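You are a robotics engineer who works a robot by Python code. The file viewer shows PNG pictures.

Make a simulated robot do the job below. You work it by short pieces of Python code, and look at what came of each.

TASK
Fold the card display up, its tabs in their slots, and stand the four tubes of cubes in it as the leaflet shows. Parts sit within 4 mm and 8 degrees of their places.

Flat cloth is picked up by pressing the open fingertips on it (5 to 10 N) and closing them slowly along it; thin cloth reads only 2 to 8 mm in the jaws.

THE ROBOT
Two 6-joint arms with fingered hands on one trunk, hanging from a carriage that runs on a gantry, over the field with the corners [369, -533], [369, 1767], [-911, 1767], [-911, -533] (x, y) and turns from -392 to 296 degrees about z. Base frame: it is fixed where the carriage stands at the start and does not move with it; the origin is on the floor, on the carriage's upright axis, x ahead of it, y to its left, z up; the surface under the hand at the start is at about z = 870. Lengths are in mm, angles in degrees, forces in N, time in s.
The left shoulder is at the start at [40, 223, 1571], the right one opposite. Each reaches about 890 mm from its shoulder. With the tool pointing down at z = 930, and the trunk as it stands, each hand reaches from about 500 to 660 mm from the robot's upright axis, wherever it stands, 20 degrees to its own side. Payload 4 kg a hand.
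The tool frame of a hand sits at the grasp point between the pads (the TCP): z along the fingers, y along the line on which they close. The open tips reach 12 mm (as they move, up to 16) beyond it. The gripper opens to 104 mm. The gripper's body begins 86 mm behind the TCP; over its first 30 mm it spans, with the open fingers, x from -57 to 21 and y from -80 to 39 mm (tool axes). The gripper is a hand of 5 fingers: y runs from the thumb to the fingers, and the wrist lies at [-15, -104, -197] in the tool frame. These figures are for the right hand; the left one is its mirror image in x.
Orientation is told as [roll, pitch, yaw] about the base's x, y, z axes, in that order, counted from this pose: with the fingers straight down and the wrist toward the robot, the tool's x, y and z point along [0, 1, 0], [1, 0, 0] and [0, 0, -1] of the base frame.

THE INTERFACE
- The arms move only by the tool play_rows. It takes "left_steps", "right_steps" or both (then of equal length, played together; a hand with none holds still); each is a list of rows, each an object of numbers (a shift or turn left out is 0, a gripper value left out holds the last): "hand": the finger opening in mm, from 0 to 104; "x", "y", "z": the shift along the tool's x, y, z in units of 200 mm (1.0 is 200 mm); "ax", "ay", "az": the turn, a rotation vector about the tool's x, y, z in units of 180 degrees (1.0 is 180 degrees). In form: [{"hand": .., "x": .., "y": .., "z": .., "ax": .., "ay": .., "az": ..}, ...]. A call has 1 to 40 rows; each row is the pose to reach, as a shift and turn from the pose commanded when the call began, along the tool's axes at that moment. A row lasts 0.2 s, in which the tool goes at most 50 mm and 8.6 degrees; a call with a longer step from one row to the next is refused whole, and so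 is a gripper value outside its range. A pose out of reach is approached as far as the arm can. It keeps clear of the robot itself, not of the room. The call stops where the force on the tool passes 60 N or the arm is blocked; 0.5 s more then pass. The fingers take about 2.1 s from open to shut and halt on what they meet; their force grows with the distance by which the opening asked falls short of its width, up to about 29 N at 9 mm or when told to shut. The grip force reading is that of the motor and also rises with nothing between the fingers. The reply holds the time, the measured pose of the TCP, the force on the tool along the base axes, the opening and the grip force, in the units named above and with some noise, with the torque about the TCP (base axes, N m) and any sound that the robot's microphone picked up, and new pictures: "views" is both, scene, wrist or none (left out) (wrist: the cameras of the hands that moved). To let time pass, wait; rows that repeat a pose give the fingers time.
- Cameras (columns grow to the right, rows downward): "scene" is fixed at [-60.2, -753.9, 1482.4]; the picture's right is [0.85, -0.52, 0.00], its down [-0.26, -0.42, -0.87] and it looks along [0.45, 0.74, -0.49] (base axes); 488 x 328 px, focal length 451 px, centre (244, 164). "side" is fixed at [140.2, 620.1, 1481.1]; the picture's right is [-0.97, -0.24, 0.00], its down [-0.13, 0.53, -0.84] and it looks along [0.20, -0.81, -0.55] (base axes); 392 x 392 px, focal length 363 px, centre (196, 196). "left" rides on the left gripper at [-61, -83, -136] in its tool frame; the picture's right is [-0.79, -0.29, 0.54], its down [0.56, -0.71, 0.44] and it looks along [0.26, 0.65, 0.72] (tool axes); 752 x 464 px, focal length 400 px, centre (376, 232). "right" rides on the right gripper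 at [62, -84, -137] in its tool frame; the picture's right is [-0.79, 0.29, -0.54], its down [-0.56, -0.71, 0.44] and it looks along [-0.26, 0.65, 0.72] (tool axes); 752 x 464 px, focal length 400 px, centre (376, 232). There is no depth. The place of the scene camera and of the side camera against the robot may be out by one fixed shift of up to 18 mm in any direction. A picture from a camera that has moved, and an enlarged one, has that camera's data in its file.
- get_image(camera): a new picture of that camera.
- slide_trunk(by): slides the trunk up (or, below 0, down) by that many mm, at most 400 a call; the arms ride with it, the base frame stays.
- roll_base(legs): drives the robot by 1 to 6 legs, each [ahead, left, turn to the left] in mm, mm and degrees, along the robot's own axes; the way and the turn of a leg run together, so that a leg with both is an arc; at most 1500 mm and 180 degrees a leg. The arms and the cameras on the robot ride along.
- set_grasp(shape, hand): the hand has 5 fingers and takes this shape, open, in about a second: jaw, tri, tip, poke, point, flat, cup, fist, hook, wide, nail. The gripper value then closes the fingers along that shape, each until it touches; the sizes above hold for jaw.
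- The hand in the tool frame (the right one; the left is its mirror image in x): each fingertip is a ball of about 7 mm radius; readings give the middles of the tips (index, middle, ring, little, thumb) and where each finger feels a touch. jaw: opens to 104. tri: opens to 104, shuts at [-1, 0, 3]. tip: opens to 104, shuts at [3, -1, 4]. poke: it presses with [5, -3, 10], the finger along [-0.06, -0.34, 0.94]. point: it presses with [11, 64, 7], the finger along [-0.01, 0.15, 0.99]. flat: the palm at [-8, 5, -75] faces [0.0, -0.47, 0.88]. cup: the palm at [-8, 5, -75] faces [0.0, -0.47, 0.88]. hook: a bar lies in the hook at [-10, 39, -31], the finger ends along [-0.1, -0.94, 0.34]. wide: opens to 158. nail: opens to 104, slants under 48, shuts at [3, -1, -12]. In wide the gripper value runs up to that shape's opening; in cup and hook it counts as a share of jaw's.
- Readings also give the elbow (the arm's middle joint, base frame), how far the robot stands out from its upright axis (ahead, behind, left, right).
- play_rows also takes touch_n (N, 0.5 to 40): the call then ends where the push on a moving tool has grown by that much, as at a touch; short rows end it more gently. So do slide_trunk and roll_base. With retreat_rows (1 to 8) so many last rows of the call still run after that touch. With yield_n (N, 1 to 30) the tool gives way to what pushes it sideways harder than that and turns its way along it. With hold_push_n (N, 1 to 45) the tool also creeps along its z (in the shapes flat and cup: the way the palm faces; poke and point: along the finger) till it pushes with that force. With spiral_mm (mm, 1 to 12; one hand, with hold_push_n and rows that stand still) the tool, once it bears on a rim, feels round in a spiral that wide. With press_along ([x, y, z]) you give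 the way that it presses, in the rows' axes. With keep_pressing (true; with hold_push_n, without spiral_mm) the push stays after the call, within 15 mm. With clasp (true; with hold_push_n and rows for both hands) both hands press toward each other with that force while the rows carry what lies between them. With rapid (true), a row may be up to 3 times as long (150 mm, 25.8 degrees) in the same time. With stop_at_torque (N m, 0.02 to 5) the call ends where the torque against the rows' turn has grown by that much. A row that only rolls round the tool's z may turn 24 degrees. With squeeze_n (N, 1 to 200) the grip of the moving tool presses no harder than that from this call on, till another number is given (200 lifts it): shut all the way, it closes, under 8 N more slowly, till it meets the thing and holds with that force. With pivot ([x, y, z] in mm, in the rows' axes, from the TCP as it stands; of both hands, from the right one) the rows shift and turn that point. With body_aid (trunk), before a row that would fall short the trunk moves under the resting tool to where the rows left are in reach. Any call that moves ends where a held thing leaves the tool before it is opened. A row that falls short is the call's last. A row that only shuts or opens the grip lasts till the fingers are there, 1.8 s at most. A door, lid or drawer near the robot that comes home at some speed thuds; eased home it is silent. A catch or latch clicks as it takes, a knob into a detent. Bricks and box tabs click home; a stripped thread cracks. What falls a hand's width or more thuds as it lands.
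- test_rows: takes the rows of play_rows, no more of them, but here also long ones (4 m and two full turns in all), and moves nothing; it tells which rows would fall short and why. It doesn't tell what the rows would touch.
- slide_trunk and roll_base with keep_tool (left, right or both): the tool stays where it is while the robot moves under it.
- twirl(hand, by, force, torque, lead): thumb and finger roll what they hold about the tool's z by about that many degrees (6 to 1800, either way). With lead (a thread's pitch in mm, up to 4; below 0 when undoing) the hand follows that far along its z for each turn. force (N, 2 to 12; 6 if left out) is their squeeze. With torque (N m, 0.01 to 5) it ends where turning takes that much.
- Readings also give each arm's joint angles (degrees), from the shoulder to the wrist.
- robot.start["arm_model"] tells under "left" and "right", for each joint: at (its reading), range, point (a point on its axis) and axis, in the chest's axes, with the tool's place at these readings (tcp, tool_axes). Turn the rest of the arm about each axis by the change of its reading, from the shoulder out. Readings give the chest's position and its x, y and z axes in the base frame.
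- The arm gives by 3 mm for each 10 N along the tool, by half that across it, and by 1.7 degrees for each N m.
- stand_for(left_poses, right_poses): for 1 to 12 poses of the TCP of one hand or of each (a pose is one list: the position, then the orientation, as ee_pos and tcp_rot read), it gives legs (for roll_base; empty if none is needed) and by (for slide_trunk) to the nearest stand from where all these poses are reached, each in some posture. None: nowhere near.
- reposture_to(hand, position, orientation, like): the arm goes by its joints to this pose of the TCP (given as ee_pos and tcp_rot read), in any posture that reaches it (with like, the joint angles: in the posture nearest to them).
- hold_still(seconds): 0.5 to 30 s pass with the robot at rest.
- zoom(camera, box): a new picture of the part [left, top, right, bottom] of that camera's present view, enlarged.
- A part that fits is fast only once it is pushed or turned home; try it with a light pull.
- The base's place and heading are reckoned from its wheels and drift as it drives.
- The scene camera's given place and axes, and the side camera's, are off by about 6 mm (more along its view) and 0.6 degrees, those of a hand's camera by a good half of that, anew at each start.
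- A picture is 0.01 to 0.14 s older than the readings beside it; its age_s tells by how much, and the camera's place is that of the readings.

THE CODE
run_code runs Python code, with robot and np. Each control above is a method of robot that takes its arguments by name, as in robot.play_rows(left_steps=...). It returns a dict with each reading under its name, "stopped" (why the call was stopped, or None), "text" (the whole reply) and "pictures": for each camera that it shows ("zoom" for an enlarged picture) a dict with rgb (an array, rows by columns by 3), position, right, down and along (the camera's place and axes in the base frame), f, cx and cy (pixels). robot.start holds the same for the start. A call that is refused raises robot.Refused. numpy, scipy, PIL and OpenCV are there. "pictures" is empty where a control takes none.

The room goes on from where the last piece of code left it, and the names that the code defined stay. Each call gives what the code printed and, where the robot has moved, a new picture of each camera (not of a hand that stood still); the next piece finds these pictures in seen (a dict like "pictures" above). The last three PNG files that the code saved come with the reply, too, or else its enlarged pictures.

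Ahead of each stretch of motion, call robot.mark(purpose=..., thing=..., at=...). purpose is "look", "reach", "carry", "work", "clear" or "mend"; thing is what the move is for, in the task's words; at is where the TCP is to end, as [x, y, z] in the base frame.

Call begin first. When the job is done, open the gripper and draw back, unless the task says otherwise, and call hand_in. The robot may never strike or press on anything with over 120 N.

Request:
begin()

```text
The code runs in /workdir/runs/start0.
time_s: 0.0
left_ee_pos: [622.3, 19.8, 1065.1]
left_tcp_rot: [0.0, 0.0, -0.1]
left_ft_force: [0.4, -0.5, -0.3]
left_moment: [0.07, 0.0, 0.02]
left_gripper_width: 103.5
left_finger_force: 0.0
left_shape: jaw
left_fingertips: [[-11.0, 58.3, 4.1], [9.8, 59.1, 3.5], [31.1, 59.1, 0.4], [55.1, 54.6, -18.2], [0.3, -59.3, 2.0]]
left_joint angles: [26.9, -14.5, 0.0, 64.1, 162.4, 54.9, -172.3]
left_elbow: [217.6, 135.1, 1287.5]
right_ee_pos: [499.1, -371.9, 1118.5]
right_tcp_rot: [0.0, 0.1, 0.1]
right_ft_force: [-0.2, -0.5, 0.3]
right_moment: [0.03, 0.01, 0.01]
right_gripper_width: 103.6
right_finger_force: 0.1
right_shape: jaw
right_fingertips: [[11.1, 58.3, 3.1], [-10.5, 58.6, 4.5], [-30.8, 58.3, 0.1], [-55.6, 55.1, -18.5], [0.0, -58.5, 1.7]]
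right_joint angles: [2.9, 20.1, 0.0, 104.8, 17.7, -69.8, 5.3]
right_elbow: [86.8, -341.2, 1249.7]
trunk travel left (down, up): [-744.0, 56.0]
robot x, y, heading: [0.5, -0.2, 0.2]
stands out: [698.0, 94.0, 291.0, 434.0]
chest position: [0.3, -0.7, 1571.0]
chest axes: [[1.0, 0.0, 0.0], [0.0, 1.0, 0.0], [0.0, 0.0, 1.0]]
at 0 s; pictures: scene, right, left, side
```

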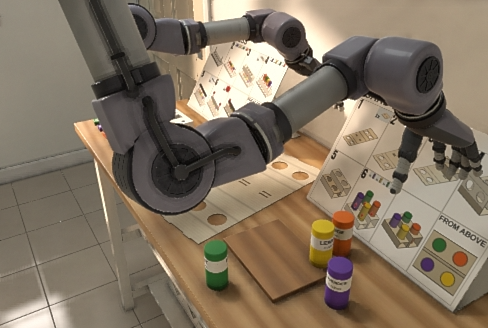

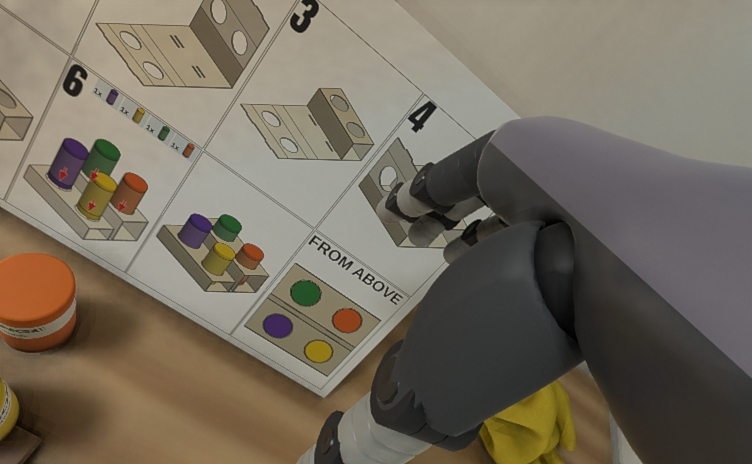

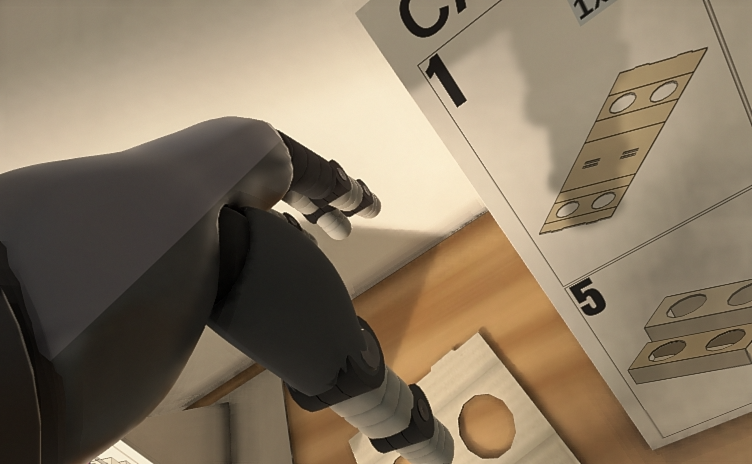

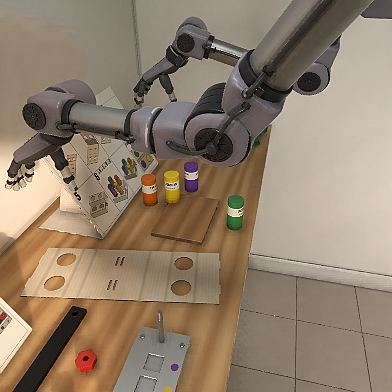

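```python
from PIL import Image
import cv2, json
print(robot.start.keys())
print(robot.start['arm_model'])
def sv(p,name,scale=1):
    im=Image.fromarray(p['rgb'])
    if scale!=1: im=im.resize((int(im.width*scale),int(im.height*scale)),Image.LANCZOS)
    im.save(name)
z=robot.zoom(camera='side',box=[10,210,240,330]); print(z['text']); print(z['pictures'].keys())
p=z['pictures']['zoom']; print({k:v for k,v in p.items() if k!='rgb'},p['rgb'].shape)
zs1=p
sv(p,'a.png')
z=robot.zoom(camera='scene',box=[300,90,488,320]); sv(z['pictures']['zoom'],'b.png')
z=robot.zoom(camera='scene',box=[170,140,370,320]); sv(z['pictures']['zoom'],'c.png'); zs2=z['pictures']['zoom']
```

```text
dict_keys(['stopped', 'text', 'time_s', 'left_ee_pos', 'left_tcp_rot', 'left_ft_force', 'left_moment', 'left_gripper_width', 'left_finger_force', 'left_shape', 'left_fingertips', 'left_joint angles', 'left_elbow', 'right_ee_pos', 'right_tcp_rot', 'right_ft_force', 'right_moment', 'right_gripper_width', 'right_finger_force', 'right_shape', 'right_fingertips', 'right_joint angles', 'right_elbow', 'trunk travel left (down, up)', 'robot x, y, heading', 'stands out', 'chest position', 'chest axes', 'pictures', 'arm_model'])
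{'left': {'at': [26.9, -14.51, 0.0, 64.05, 162.44, 54.93, -172.28], 'range': [[-66.0, 170.0], [-23.0, 147.0], [0.0, 0.0], [2.0, 144.0], [-164.0, 164.0], [-115.0, 115.0], [-172.0, 172.0]], 'point': [[40.0, 152.4, 0.0], [40.0, 223.0, 0.0], [85.2, 197.1, -89.1], [217.7, 136.8, -283.4], [316.0, 119.1, -310.0], [518.0, 34.1, -309.0], [551.1, 34.1, -352.9]], 'axis': [[0.0, -1.0, 0.0], [0.8918, 0.0, 0.4524], [0.0, 0.0, 0.0], [-0.1134, -0.9681, 0.2235], [-0.9935, 0.1096, -0.0291], [0.107, 0.991, 0.0808], [-0.6017, -0.0002, 0.7987]], 'slides': [False, False, False, False, False, False, False], 'tcp': [622.4, 19.1, -506.2], 'tool_axes': [[-0.0003, 1.0, 0.0], [1.0, 0.0003, -0.0001], [-0.0001, 0.0, -1.0]]}, 'right': {'at': [2.85, 20.15, 0.0, 104.76, 17.67, -69.84, 5.34], 'range': [[-66.0, 170.0], [-23.0, 147.0], [0.0, 0.0], [2.0, 144.0], [-164.0, 164.0], [-115.0, 115.0], [-172.0, 172.0]], 'point': [[40.0, -152.3, 0.0], [40.0, -223.0, 0.0], [44.8, -258.6, -96.8], [86.3, -341.5, -321.1], [189.7, -342.9, -319.8], [394.7, -386.8, -256.0], [427.8, -386.8, -300.0]], 'axis': [[0.0, -1.0, 0.0], [-0.9988, 0.0, -0.0497], [0.0, 0.0, 0.0], [-0.0171, -0.9388, 0.3441], [0.9539, 0.0878, 0.287], [0.0746, -0.9956, 0.0565], [0.6017, -0.0002, -0.7987]], 'slides': [False, False, False, False, False, False, False], 'tcp': [499.1, -371.9, -453.3], 'tool_axes': [[-0.0002, 1.0, -0.0005], [1.0, 0.0002, -0.0001], [-0.0001, -0.0005, -1.0]]}}
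1.70 times; it has an f, cx and cy of its own
dict_keys(['zoom'])
{'position': array([ 140.2,  620.1, 1481.1]), 'right': array([-0.9703, -0.2418,  0.    ]), 'down': array([-0.1329,  0.5335, -0.8353]), 'along': array([ 0.202 , -0.8105, -0.5498]), 'f': 618.5, 'cx': 317.0, 'cy': 69.9, 'age_s': 0.035} (392, 392, 3)
at 0 s; pictures: a.png, b.png, c.png
```

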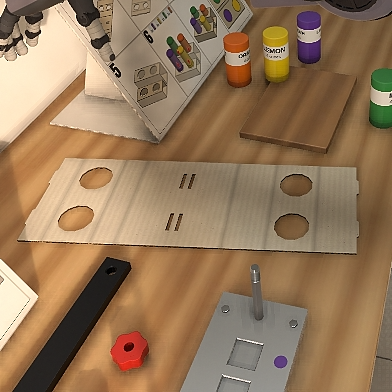

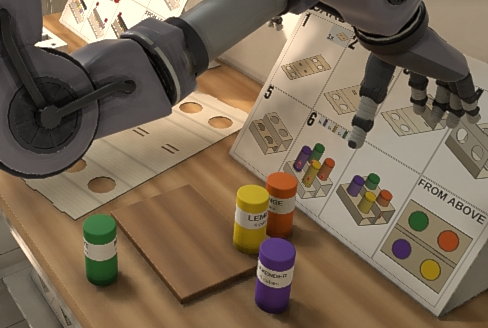

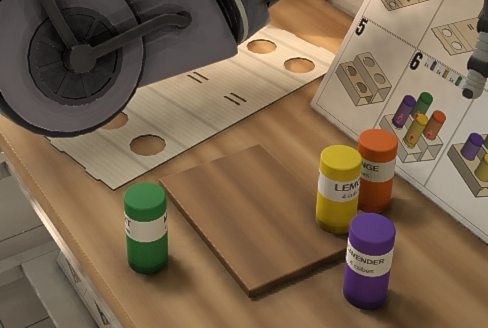

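```python
def zm(cam,box,name,scale=1):
    z=robot.zoom(camera=cam,box=box); p=z['pictures']['zoom']; sv(p,name,scale); return p
zm('right',[80,0,420,200],'a.png',1.5)
zm('right',[10,60,330,300],'b.png',1.5)
zm('right',[220,110,520,400],'c.png',1.5)
```

```text
at 0 s; pictures: a.png, b.png, c.png
```

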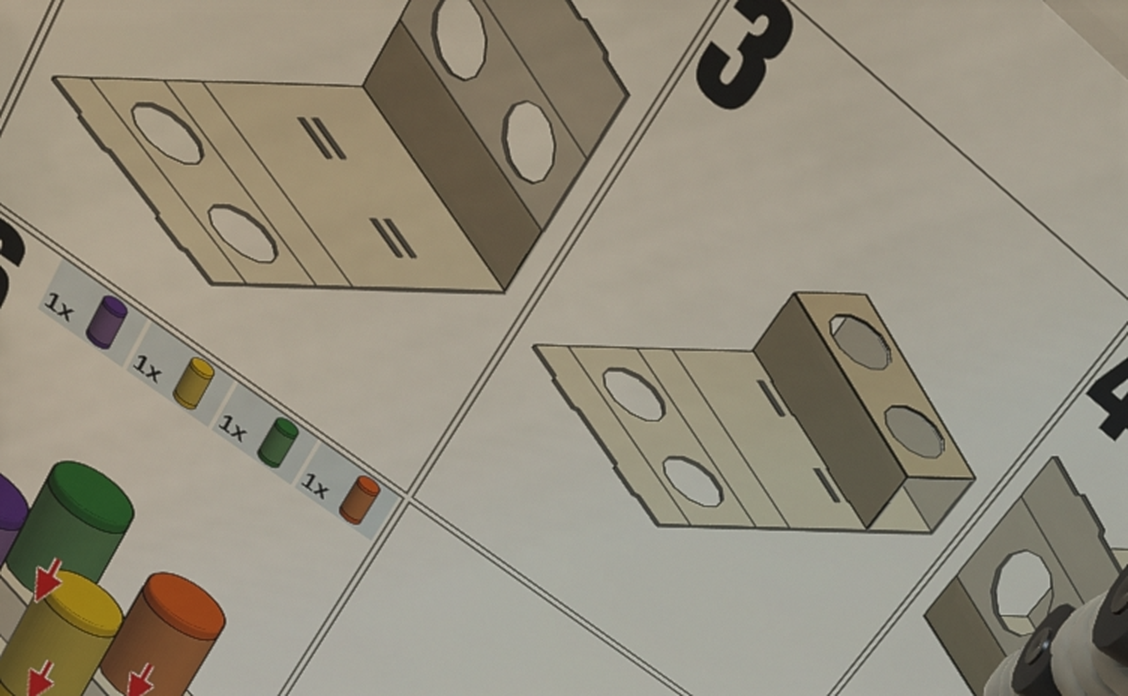

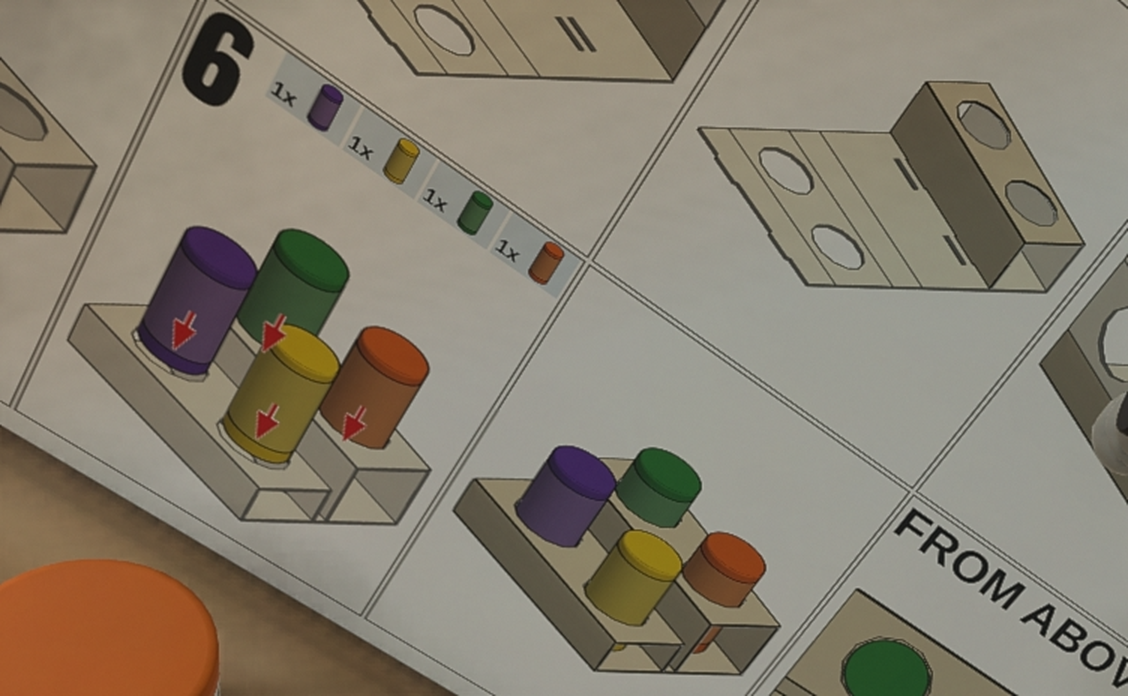

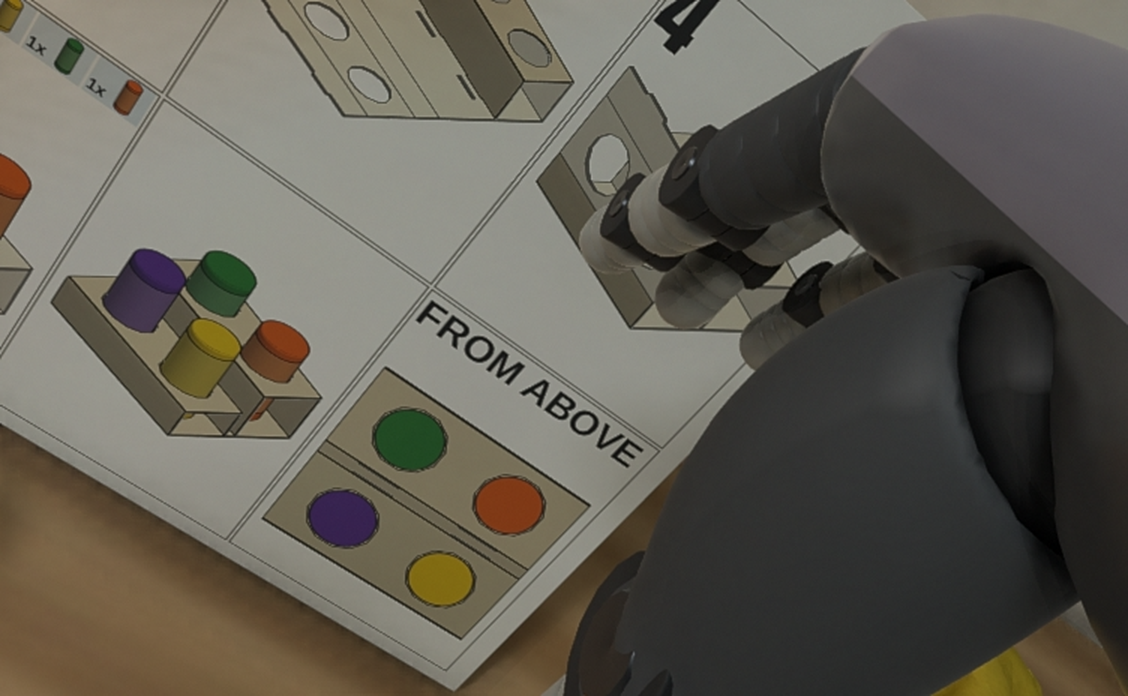

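```python
zm('left',[440,0,752,250],'a.png',1.5)
zm('left',[540,250,752,420],'b.png',1.5)
zm('scene',[310,95,430,215],'c.png',2)
```

```text
at 0 s; pictures: a.png, b.png, c.png
```

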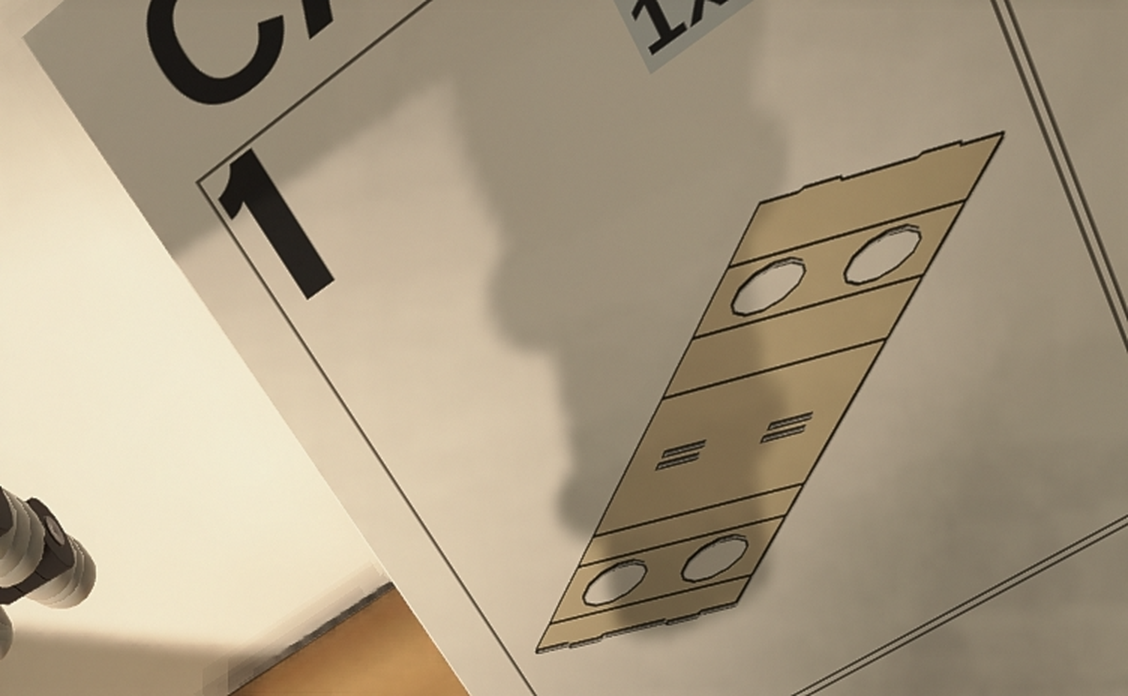

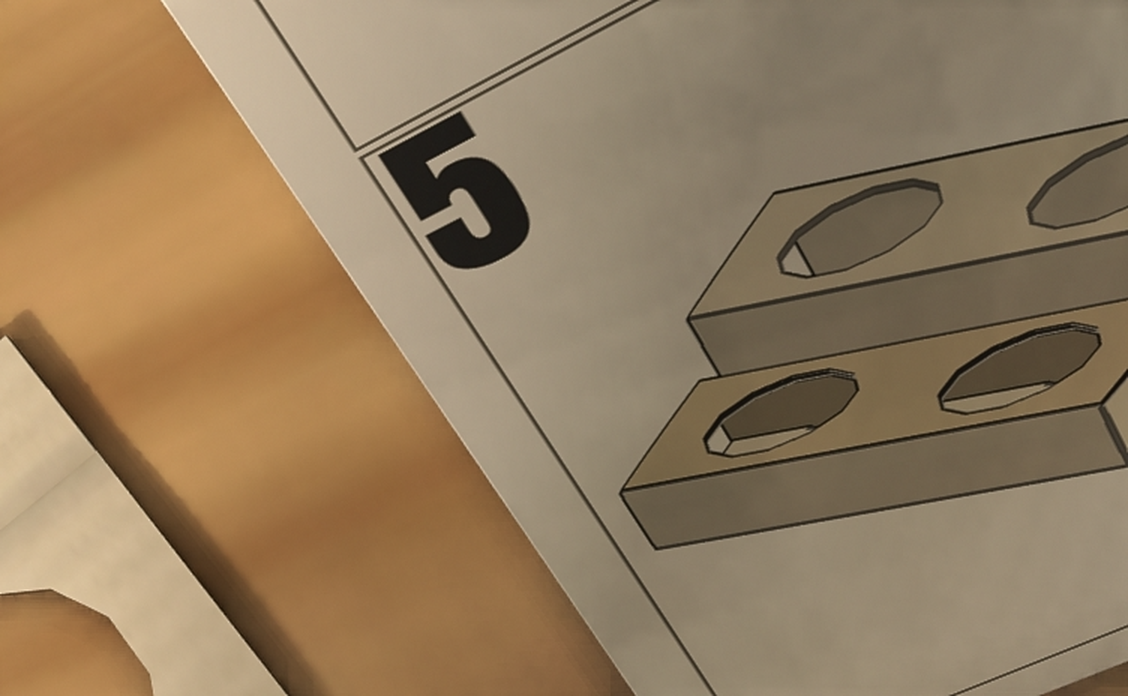

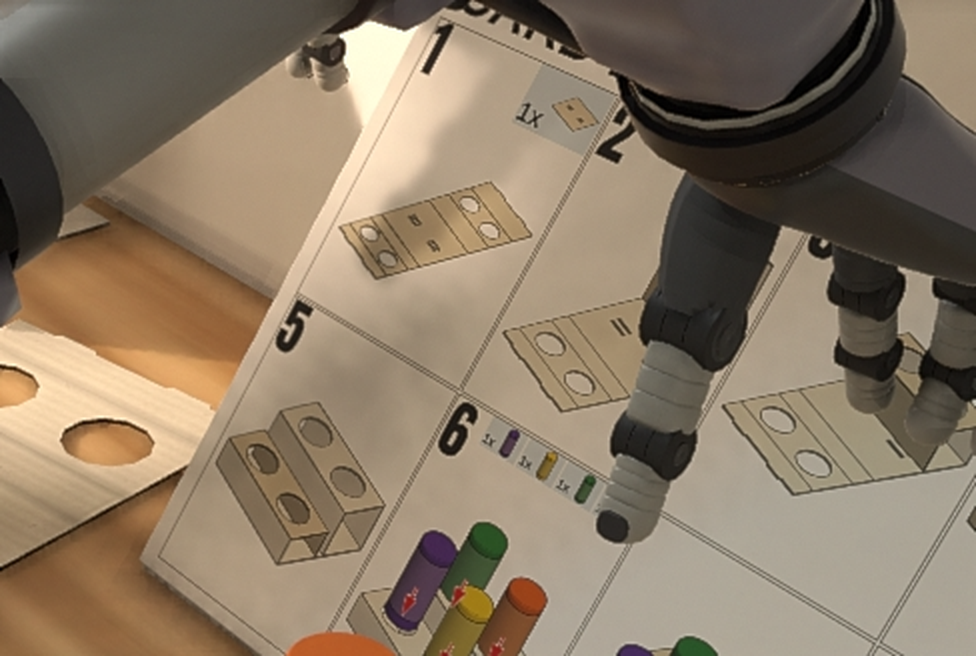

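```python
def proj(p,P):
    P=np.asarray(P,float); d=P-p['position']
    zc=d@p['along']
    return np.stack([p['cx']+p['f']*(d@p['right'])/zc, p['cy']+p['f']*(d@p['down'])/zc],-1)
def ray(p,u,v):
    d=p['along']+p['right']*(u-p['cx'])/p['f']+p['down']*(v-p['cy'])/p['f']
    return p['position'],d/np.linalg.norm(d)
def onz(p,u,v,z):
    o,d=ray(p,u,v); return o+d*(z-o[2])/d[2]
def rect(p,x0,x1,y0,y1,z,s=2,grid=50):
    # image: right = -y, up = +x
    W=int((y1-y0)*s);H=int((x1-x0)*s)
    yy=y1-(np.arange(W)+.5)/s; xx=x1-(np.arange(H)+.5)/s
    Y,X=np.meshgrid(yy,xx)
    uv=proj(p,np.stack([X,Y,np.full_like(X,z)],-1)).astype(np.float32)
    im=cv2.remap(p['rgb'],uv[...,0]-.5,uv[...,1]-.5,cv2.INTER_CUBIC)
    im=np.ascontiguousarray(im)
    if grid:
        for x in np.arange(np.ceil(x0/grid)*grid,x1,grid):
            r=int((x1-x)*s); cv2.line(im,(0,r),(12,r),(255,0,0),1); cv2.putText(im,str(int(x)),(14,r+4),0,0.4,(255,0,0),1)
            for y in np.arange(np.ceil(y0/grid)*grid,y1,grid):
                c=int((y1-y)*s); cv2.drawMarker(im,(c,r),(255,0,0),cv2.MARKER_CROSS,5,1)
        for y in np.arange(np.ceil(y0/grid)*grid,y1,grid):
            c=int((y1-y)*s); cv2.line(im,(c,0),(c,12),(255,0,0),1); cv2.putText(im,str(int(y)),(c-12,24),0,0.4,(255,0,0),1)
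    return im
s0=robot.start['pictures']
a=rect(s0['side'],100,800,-500,500,870,1); Image.fromarray(a).save('a.png')
a=rect(s0['scene'],100,800,-500,500,870,1); Image.fromarray(a).save('b.png')
a=rect(zs1,150,700,-100,200,870,2); Image.fromarray(a).save('c.png')
```

```text
at 0 s; pictures: a.png, b.png, c.png
```

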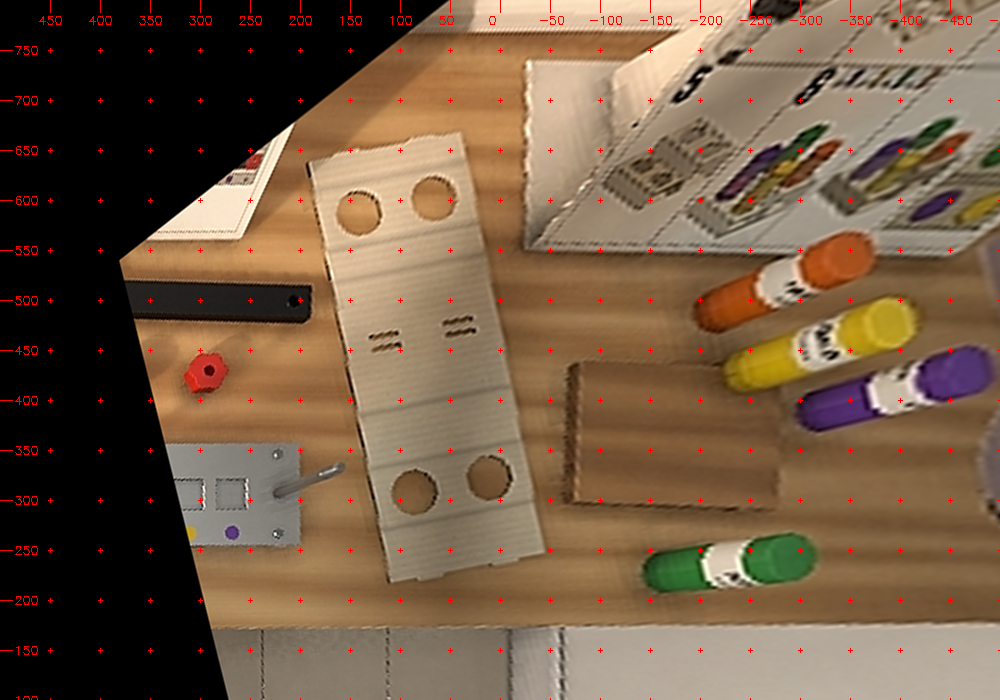

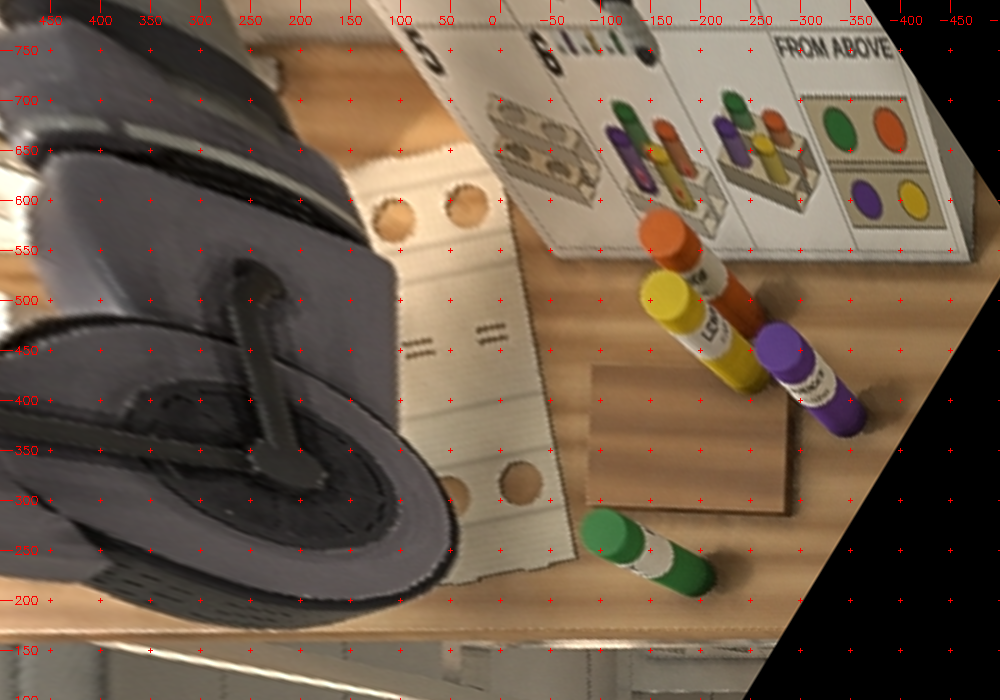

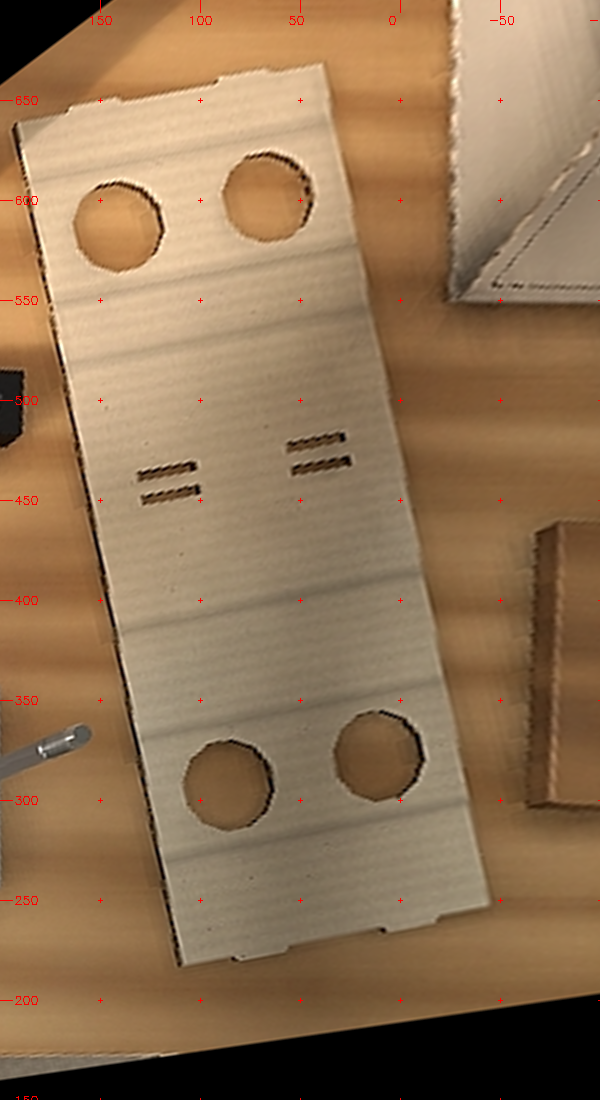

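```python
zA=zm('side',[10,235,90,315],'a.png',2.5)
zB=zm('side',[155,240,235,320],'b.png',2.5)
zC=zm('side',[85,235,165,315],'c.png',2.5)
```

```text
at 0 s; pictures: a.png, b.png, c.png
```

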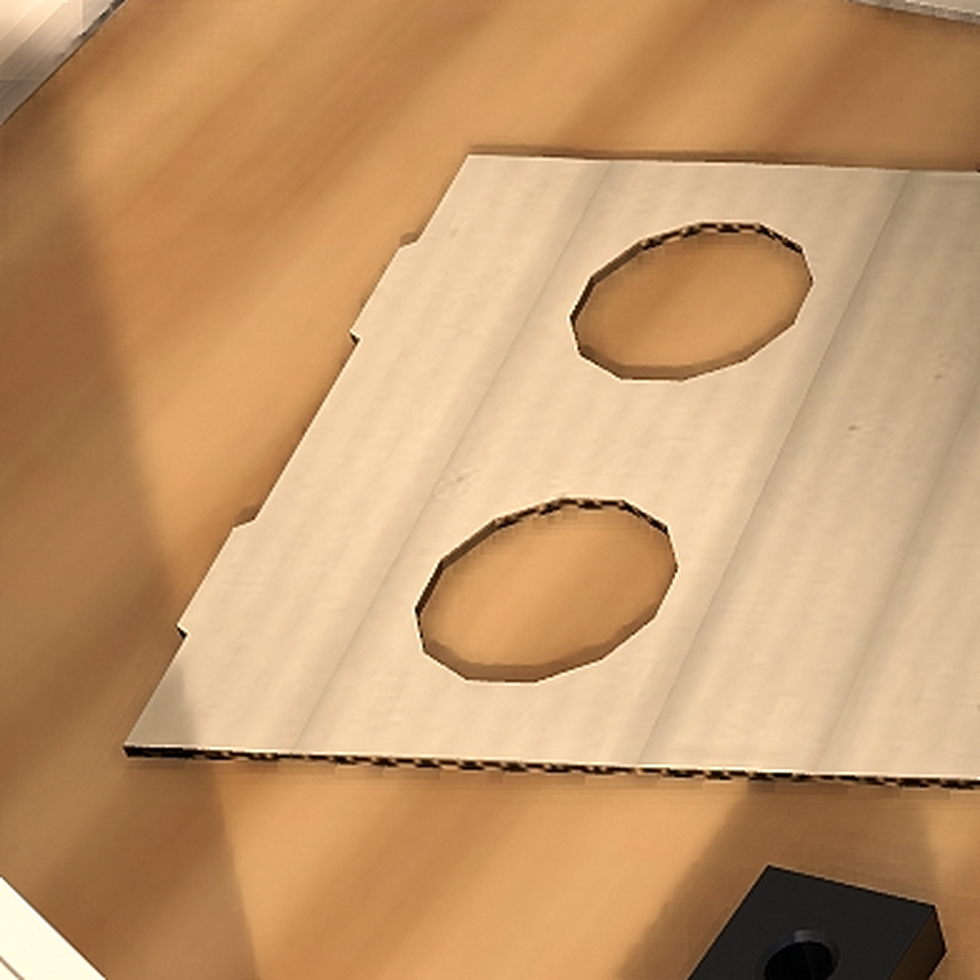

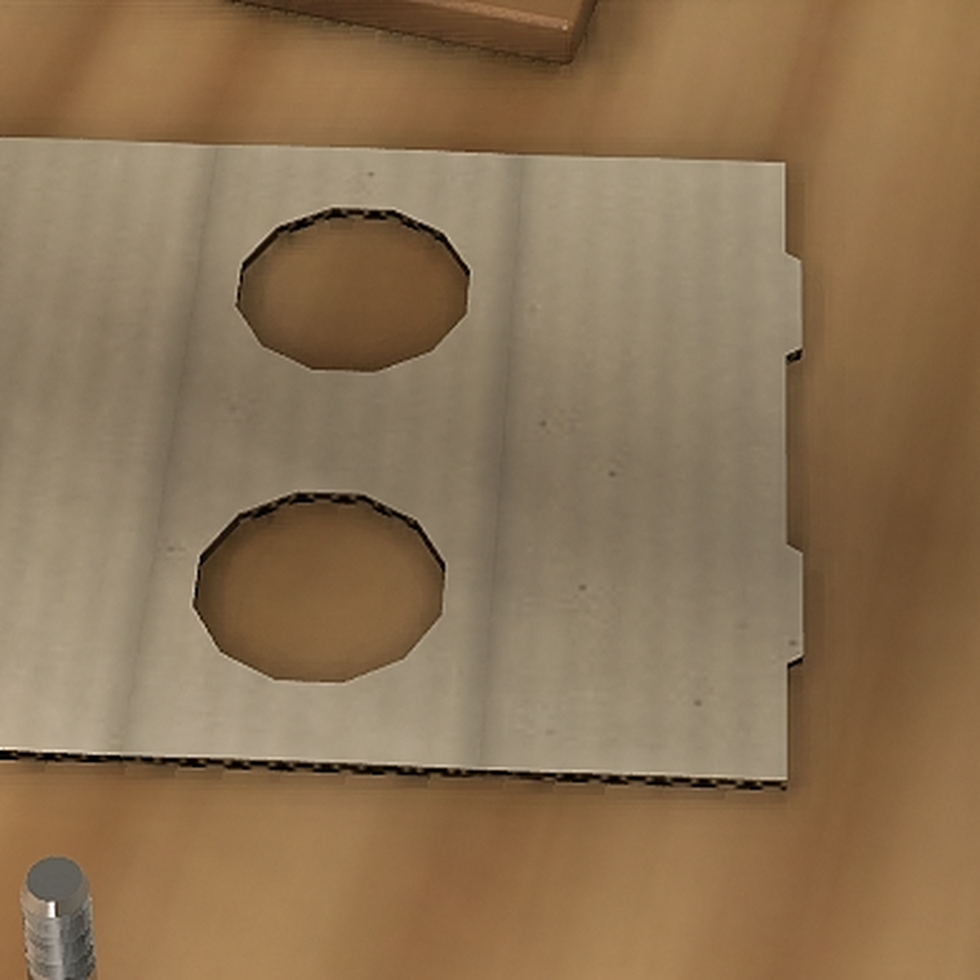

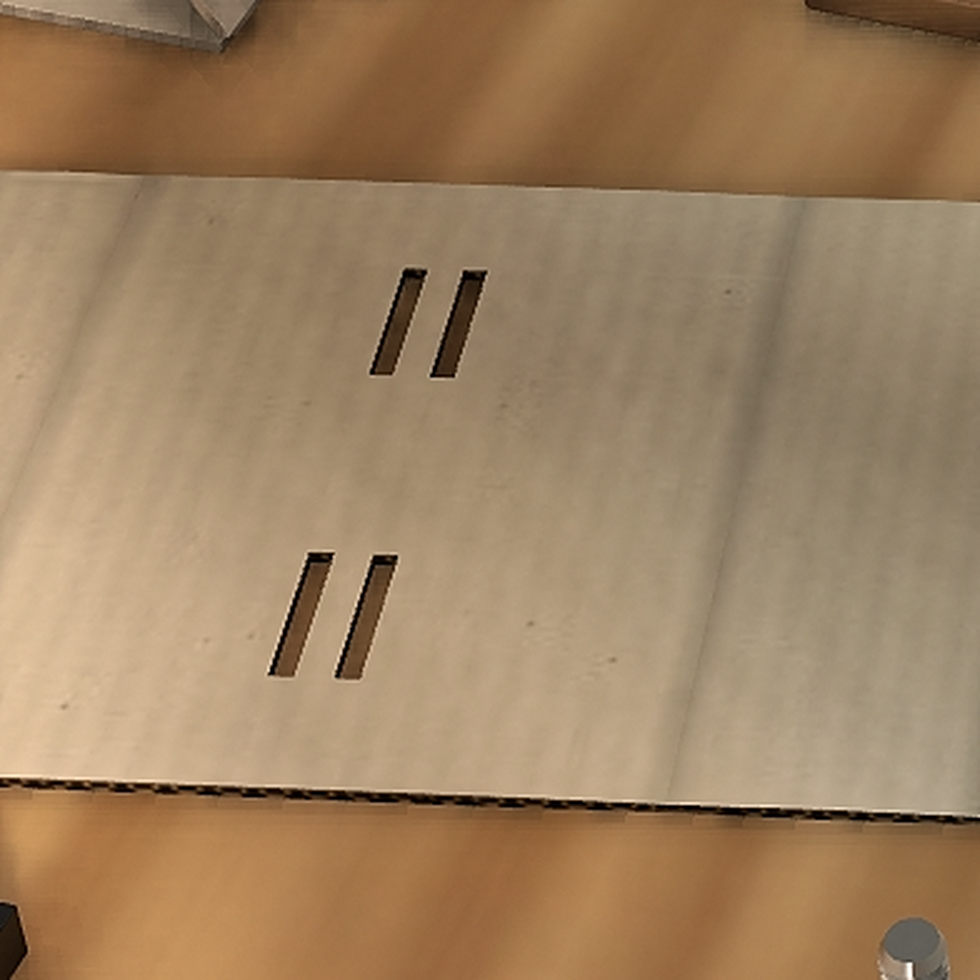

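```python
zD=zm('left',[340,310,600,464],'a.png',1.5)
zE=zm('scene',[165,185,265,252],'b.png',2.2)
zF=zm('scene',[235,145,335,212],'c.png',2.2)
```

```text
at 0 s; pictures: a.png, b.png, c.png
```

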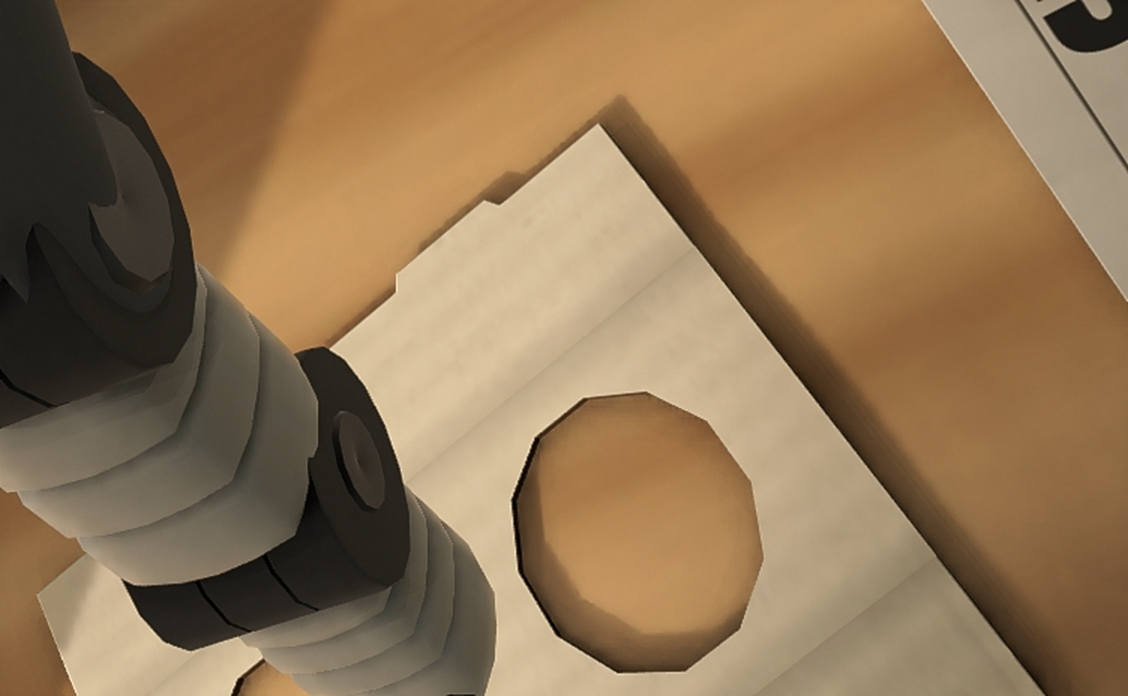

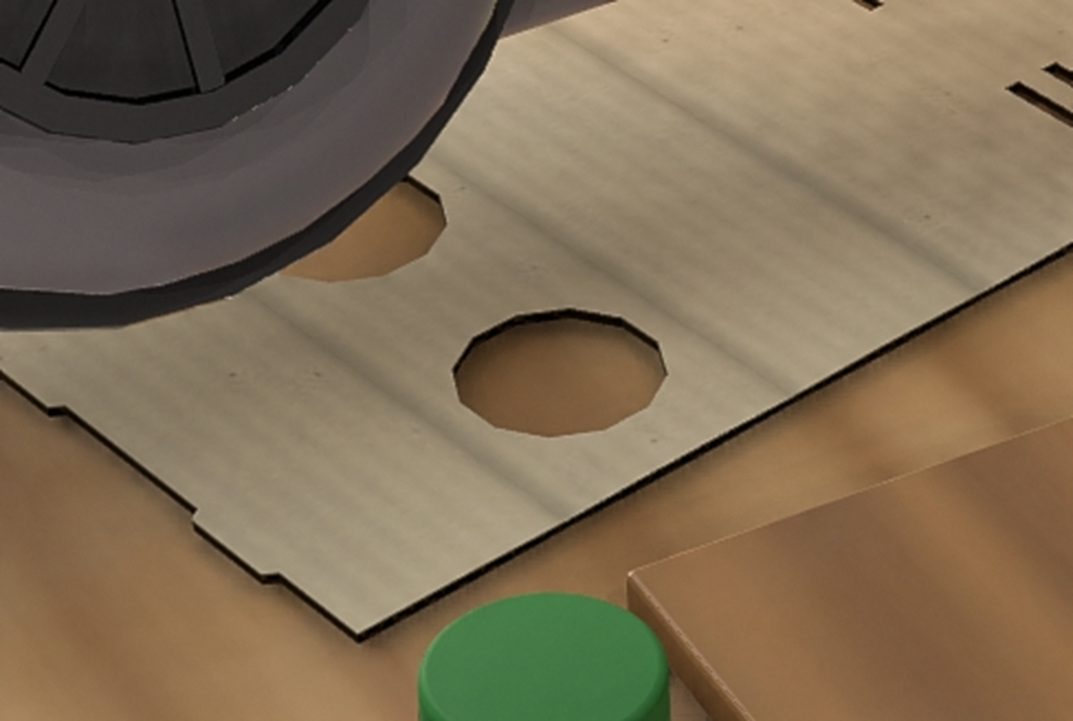

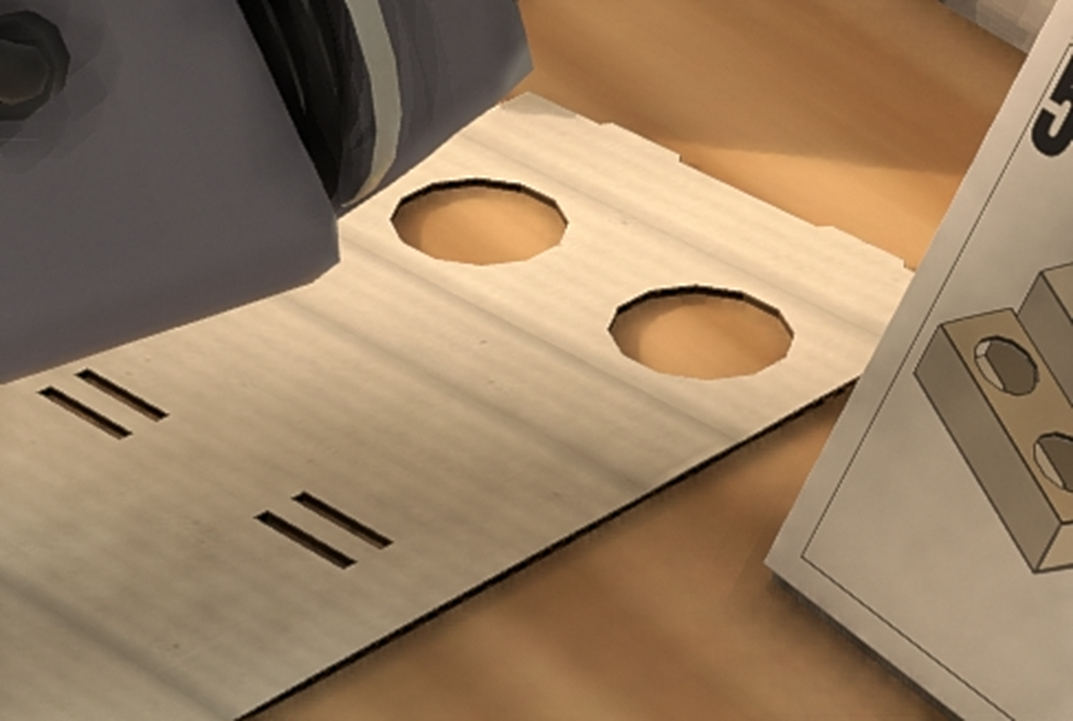

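```python
np.set_printoptions(precision=1,suppress=True,linewidth=160)
from scipy.optimize import least_squares
from scipy.spatial.transform import Rotation as Rot
obs={
'A':(zA,2.5,{'farR':(468,154),'farL':(124,745),'l3R':(611,160),'l3L':(297,749),'l2R':(909,171),'l2L':(638,764),'l1L':(815,770),'ltR0':(417,240),'ltR1':(399,248),'ltR2':(350,333),'ltR3':(359,339),'ltL0':(255,519),'ltL1':(233,528),'ltL2':(177,627),'ltL3':(187,633)}),
'B':(zB,2.5,{'nearR':(785,162),'nearL':(787,779),'t3R':(521,155),'t3L':(481,767),'t2R':(217,146),'t2L':(124,753),'ttR0':(785,252),'ttR1':(801,260),'ttR2':(802,349),'ttR3':(786,356),'ttL0':(787,544),'ttL1':(803,553),'ttL2':(804,657),'ttL3':(787,665)}),
'C':(zC,2.5,{'t1R':(805,198),'t1L':(667,803),'l1R':(147,177),'A0':(404,268),'A1':(427,269),'A2':(393,375),'A3':(370,374),'B0':(463,270),'B1':(487,271),'B2':(454,377),'B3':(430,376),'C0':(309,552),'C1':(334,553),'C2':(294,677),'C3':(268,675),'D0':(373,554),'D1':(398,555),'D2':(361,679),'D3':(335,677)}),
'D':(zD,1.5,{'farR':(600,124),'farL':(38,596),'l3R':(696,247),'l2R':(936,556),'ltR0':(500,204),'ltR1':(484,201),'ltR2':(396,273),'ltR3':(396,291)}),
'E':(zE,2.2,{'nearR':(358,634),'ttR0':(278,574),'ttR3':(197,512),'ttL0':(64,407)}),
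'F':(zF,2.2,{'farL':(527,92),'B2':(255,515),'B3':(268,510),'B0':(356,562),'B1':(343,568),'A2':(293,496),'A0':(392,541),'D2':(39,391),'D0':(132,433),'C2':(77,374),'C0':(168,414)})}
for k,(p,s,d) in obs.items():
    print(k,{n:onz(p,u/s,v/s,873)[:2].round(1).tolist() for n,(u,v) in d.items()})
def tri(rays):
    A=np.zeros((3,3));b=np.zeros(3)
    for o,d in rays:
        M=np.eye(3)-np.outer(d,d);A+=M;b+=M@o
    P=np.linalg.solve(A,b)
    return P,[np.linalg.norm(np.cross(P-o,d)) for o,d in rays]
for n in ['nearR','ttR0','ttL0','farL','B2','A0','C2']:
    rs=[ray(p,d[n][0]/s,d[n][1]/s) for k,(p,s,d) in obs.items() if n in d and k!='D']
    print(n,tri(rs))
```

```text
A {'farR': [666.2, 41.4], 'farL': [636.1, 193.7], 'l3R': [636.8, 35.9], 'l3L': [606.1, 187.2], 'l2R': [576.1, 24.2], 'l2L': [546.3, 175.7], 'l1L': [515.6, 169.5], 'ltR0': [661.4, 66.7], 'ltR1': [663.5, 69.6], 'ltR2': [658.7, 93.2], 'ltR3': [656.0, 94.3], 'ltL0': [646.6, 140.9], 'ltL1': [649.2, 143.9], 'ltL2': [644.1, 167.6], 'ltL3': [641.5, 168.4]}
B {'nearR': [246.7, -41.8], 'nearL': [216.8, 110.8], 't3R': [298.6, -31.0], 't3L': [268.4, 121.0], 't2R': [358.7, -18.7], 't2L': [328.9, 133.0], 'ttR0': [241.8, -16.3], 'ttR1': [238.3, -14.9], 'ttR2': [233.6, 8.9], 'ttR3': [236.2, 11.5], 'ttL0': [227.0, 58.2], 'ttL1': [223.7, 59.6], 'ttL2': [219.0, 83.5], 'ttL3': [221.6, 86.1]}
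C {'t1R': [412.3, -8.2], 't1L': [382.5, 143.8], 'l1R': [544.3, 18.2], 'A0': [482.5, 30.4], 'A1': [477.9, 29.6], 'A2': [472.1, 58.6], 'A3': [476.5, 59.4], 'B0': [470.9, 28.1], 'B1': [466.1, 27.2], 'B2': [460.5, 56.3], 'B3': [465.1, 57.1], 'C0': [467.9, 104.9], 'C1': [463.3, 104.0], 'C2': [457.5, 133.2], 'C3': [462.2, 133.9], 'D0': [456.3, 102.5], 'D1': [451.7, 101.6], 'D2': [445.7, 130.7], 'D3': [450.4, 131.4]}
D {'farR': [671.5, 25.5], 'farL': [644.4, 176.0], 'l3R': [642.5, 20.2], 'l2R': [583.0, 9.6], 'ltR0': [667.6, 50.6], 'ltR1': [669.7, 53.3], 'ltR2': [665.9, 76.2], 'ltR3': [662.8, 77.7]}
E {'nearR': [240.7, -78.6], 'ttR0': [235.4, -54.0], 'ttR3': [230.0, -27.9], 'ttL0': [221.1, 18.2]}
F {'farL': [626.3, 151.2], 'B2': [453.5, 17.8], 'B3': [457.2, 18.0], 'B0': [462.5, -10.2], 'B1': [458.6, -10.6], 'A2': [465.3, 19.9], 'A0': [474.2, -7.3], 'D2': [438.9, 89.7], 'D0': [447.9, 62.3], 'C2': [450.6, 91.6], 'C0': [459.6, 64.9]}
nearR (array([249.3, -59.9, 856.2]), [np.float64(0.2867065818257523), np.float64(0.2867065818258812)])
ttR0 (array([244.2, -34.2, 855.8]), [np.float64(0.4336050308527733), np.float64(0.4336050308529146)])
ttL0 (array([229.5,  41.4, 854.7]), [np.float64(0.03682597114060776), np.float64(0.03682597114069092)])
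farL (array([650. , 181. , 853.7]), [np.float64(1.3613461694529692), np.float64(1.3613461694532145)])
B2 (array([469.1,  40.4, 855.5]), [np.float64(0.575378864128676), np.float64(0.5753788641285409)])
A0 (array([490.8,  14.5, 855.7]), [np.float64(1.1578139318680738), np.float64(1.1578139318680731)])
C2 (array([467. , 118.2, 854. ]), [np.float64(0.3736298358056266), np.float64(0.37362983580567605)])
at 0 s; pictures: none, as the robot has not moved
```

```python
ZT=855.5
P={}
for k in 'ABC':
    p,s,d=obs[k]
    for n,(u,v) in d.items(): P[n]=onz(p,u/s,v/s,ZT)
a=(P['farR']+P['farL'])/2; b=(P['nearR']+P['nearL'])/2
U=(a-b)/np.linalg.norm(a-b); Wd=np.array([-U[1],U[0],0])
O=(P['t1R']+P['t1L'])/2
print('O',O,'yaw',np.degrees(np.arctan2(U[1],U[0])))
for n,q in P.items(): print(n,round((q-O)@U,1),round((q-O)@Wd,1),end=' | ')
print()
p,s,d=obs['D']
for z in (853,856,859,862):
    Q={n:onz(p,u/s,v/s,z) for n,(u,v) in d.items()}
    print(z,np.linalg.norm(Q['farR']-Q['farL']),np.linalg.norm(Q['farR']-Q['l2R']),{n:(Q[n]-P[n])[:2].round(1).tolist() for n in ('farR','farL','l2R')})
# holes
for p,pts in ((zA,[(572,320),(812,283),(708,223),(682,381)]),(zA,[(416,611),(678,567),(565,498),(534,682)]),(zB,[(236,303),(470,273),(363,208),(345,372)]),(zB,[(193,604),(446,569),(326,492),(316,683)])):
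    q=np.array([onz(p,u/2.5,v/2.5,ZT) for u,v in pts]); print([(round((x-O)@U,1),round((x-O)@Wd,1)) for x in q])
zT=zm('side',[130,155,260,240],'a.png',2.5)
zT2=zm('scene',[295,200,385,315],'b.png',2)
zT3=zm('side',[110,300,210,392],'c.png',2)
```

```text
O [404.8  51.9 855.5] yaw 11.194548443964651
farR 266.0 -80.4 | farL 266.0 79.4 | l3R 235.3 -80.0 | l3L 234.4 78.8 | l2R 171.7 -79.6 | l2L 171.8 79.2 | l1L 139.6 79.0 | ltR0 266.2 -53.9 | ltR1 268.9 -51.4 | ltR2 268.8 -26.5 | ltR3 266.3 -24.9 | ltL0 266.1 24.0 | ltL1 269.3 26.5 | ltL2 268.9 51.4 | ltL3 266.4 52.7 | nearR -174.0 -80.5 | nearL -173.7 79.5 | t3R -119.5 -79.9 | t3L -119.6 79.5 | t2R -56.4 -79.6 | t2L -56.1 79.5 | ttR0 -173.9 -53.8 | ttR1 -177.1 -51.7 | ttR2 -177.1 -26.7 | ttR3 -174.0 -24.6 | ttL0 -173.9 24.4 | ttL1 -176.9 26.5 | ttL2 -176.9 51.5 | ttL3 -173.8 53.5 | t1R -0.1 -79.7 | t1L 0.1 79.7 | l1R 138.3 -79.4 | A0 78.4 -54.7 | A1 73.6 -54.7 | A2 73.5 -24.2 | A3 78.1 -24.2 | B0 66.2 -54.7 | B1 61.3 -54.7 | B2 61.3 -24.2 | B3 66.1 -24.3 | C0 78.5 23.3 | C1 73.8 23.3 | C2 73.7 54.0 | C3 78.6 53.7 | D0 66.3 23.2 | D1 61.5 23.3 | D2 61.3 53.9 | D3 66.2 53.6 | 
853 162.3382037690413 95.38224900043046 {'farR': [-1.7, 4.8], 'farL': [0.6, 7.8], 'l2R': [-2.9, 5.6]}
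856 160.93510779869516 94.55785618279499 {'farR': [-2.9, 4.2], 'farL': [-0.4, 5.8], 'l2R': [-3.3, 5.1]}
859 159.53201182834908 93.73346336515931 {'farR': [-4.1, 3.6], 'farL': [-1.4, 3.9], 'l2R': [-3.7, 4.7]}
862 158.12891585800298 92.90907054752385 {'farR': [-5.4, 3.0], 'farL': [-2.4, 1.9], 'l2R': [-4.1, 4.2]}
[(np.float64(225.7), np.float64(-32.3)), (np.float64(181.0), np.float64(-45.3)), (np.float64(208.2), np.float64(-61.9)), (np.float64(197.6), np.float64(-16.4))]
[(np.float64(226.1), np.float64(45.4)), (np.float64(181.2), np.float64(32.1)), (np.float64(209.0), np.float64(15.7)), (np.float64(197.7), np.float64(61.2))]
[(np.float64(-64.8), np.float64(-34.0)), (np.float64(-110.8), np.float64(-44.7)), (np.float64(-88.0), np.float64(-62.5)), (np.float64(-88.0), np.float64(-16.0))]
[(np.float64(-64.7), np.float64(44.4)), (np.float64(-110.7), np.float64(33.6)), (np.float64(-86.8), np.float64(15.6)), (np.float64(-88.8), np.float64(61.9))]
at 0 s; pictures: a.png, b.png, c.png
```

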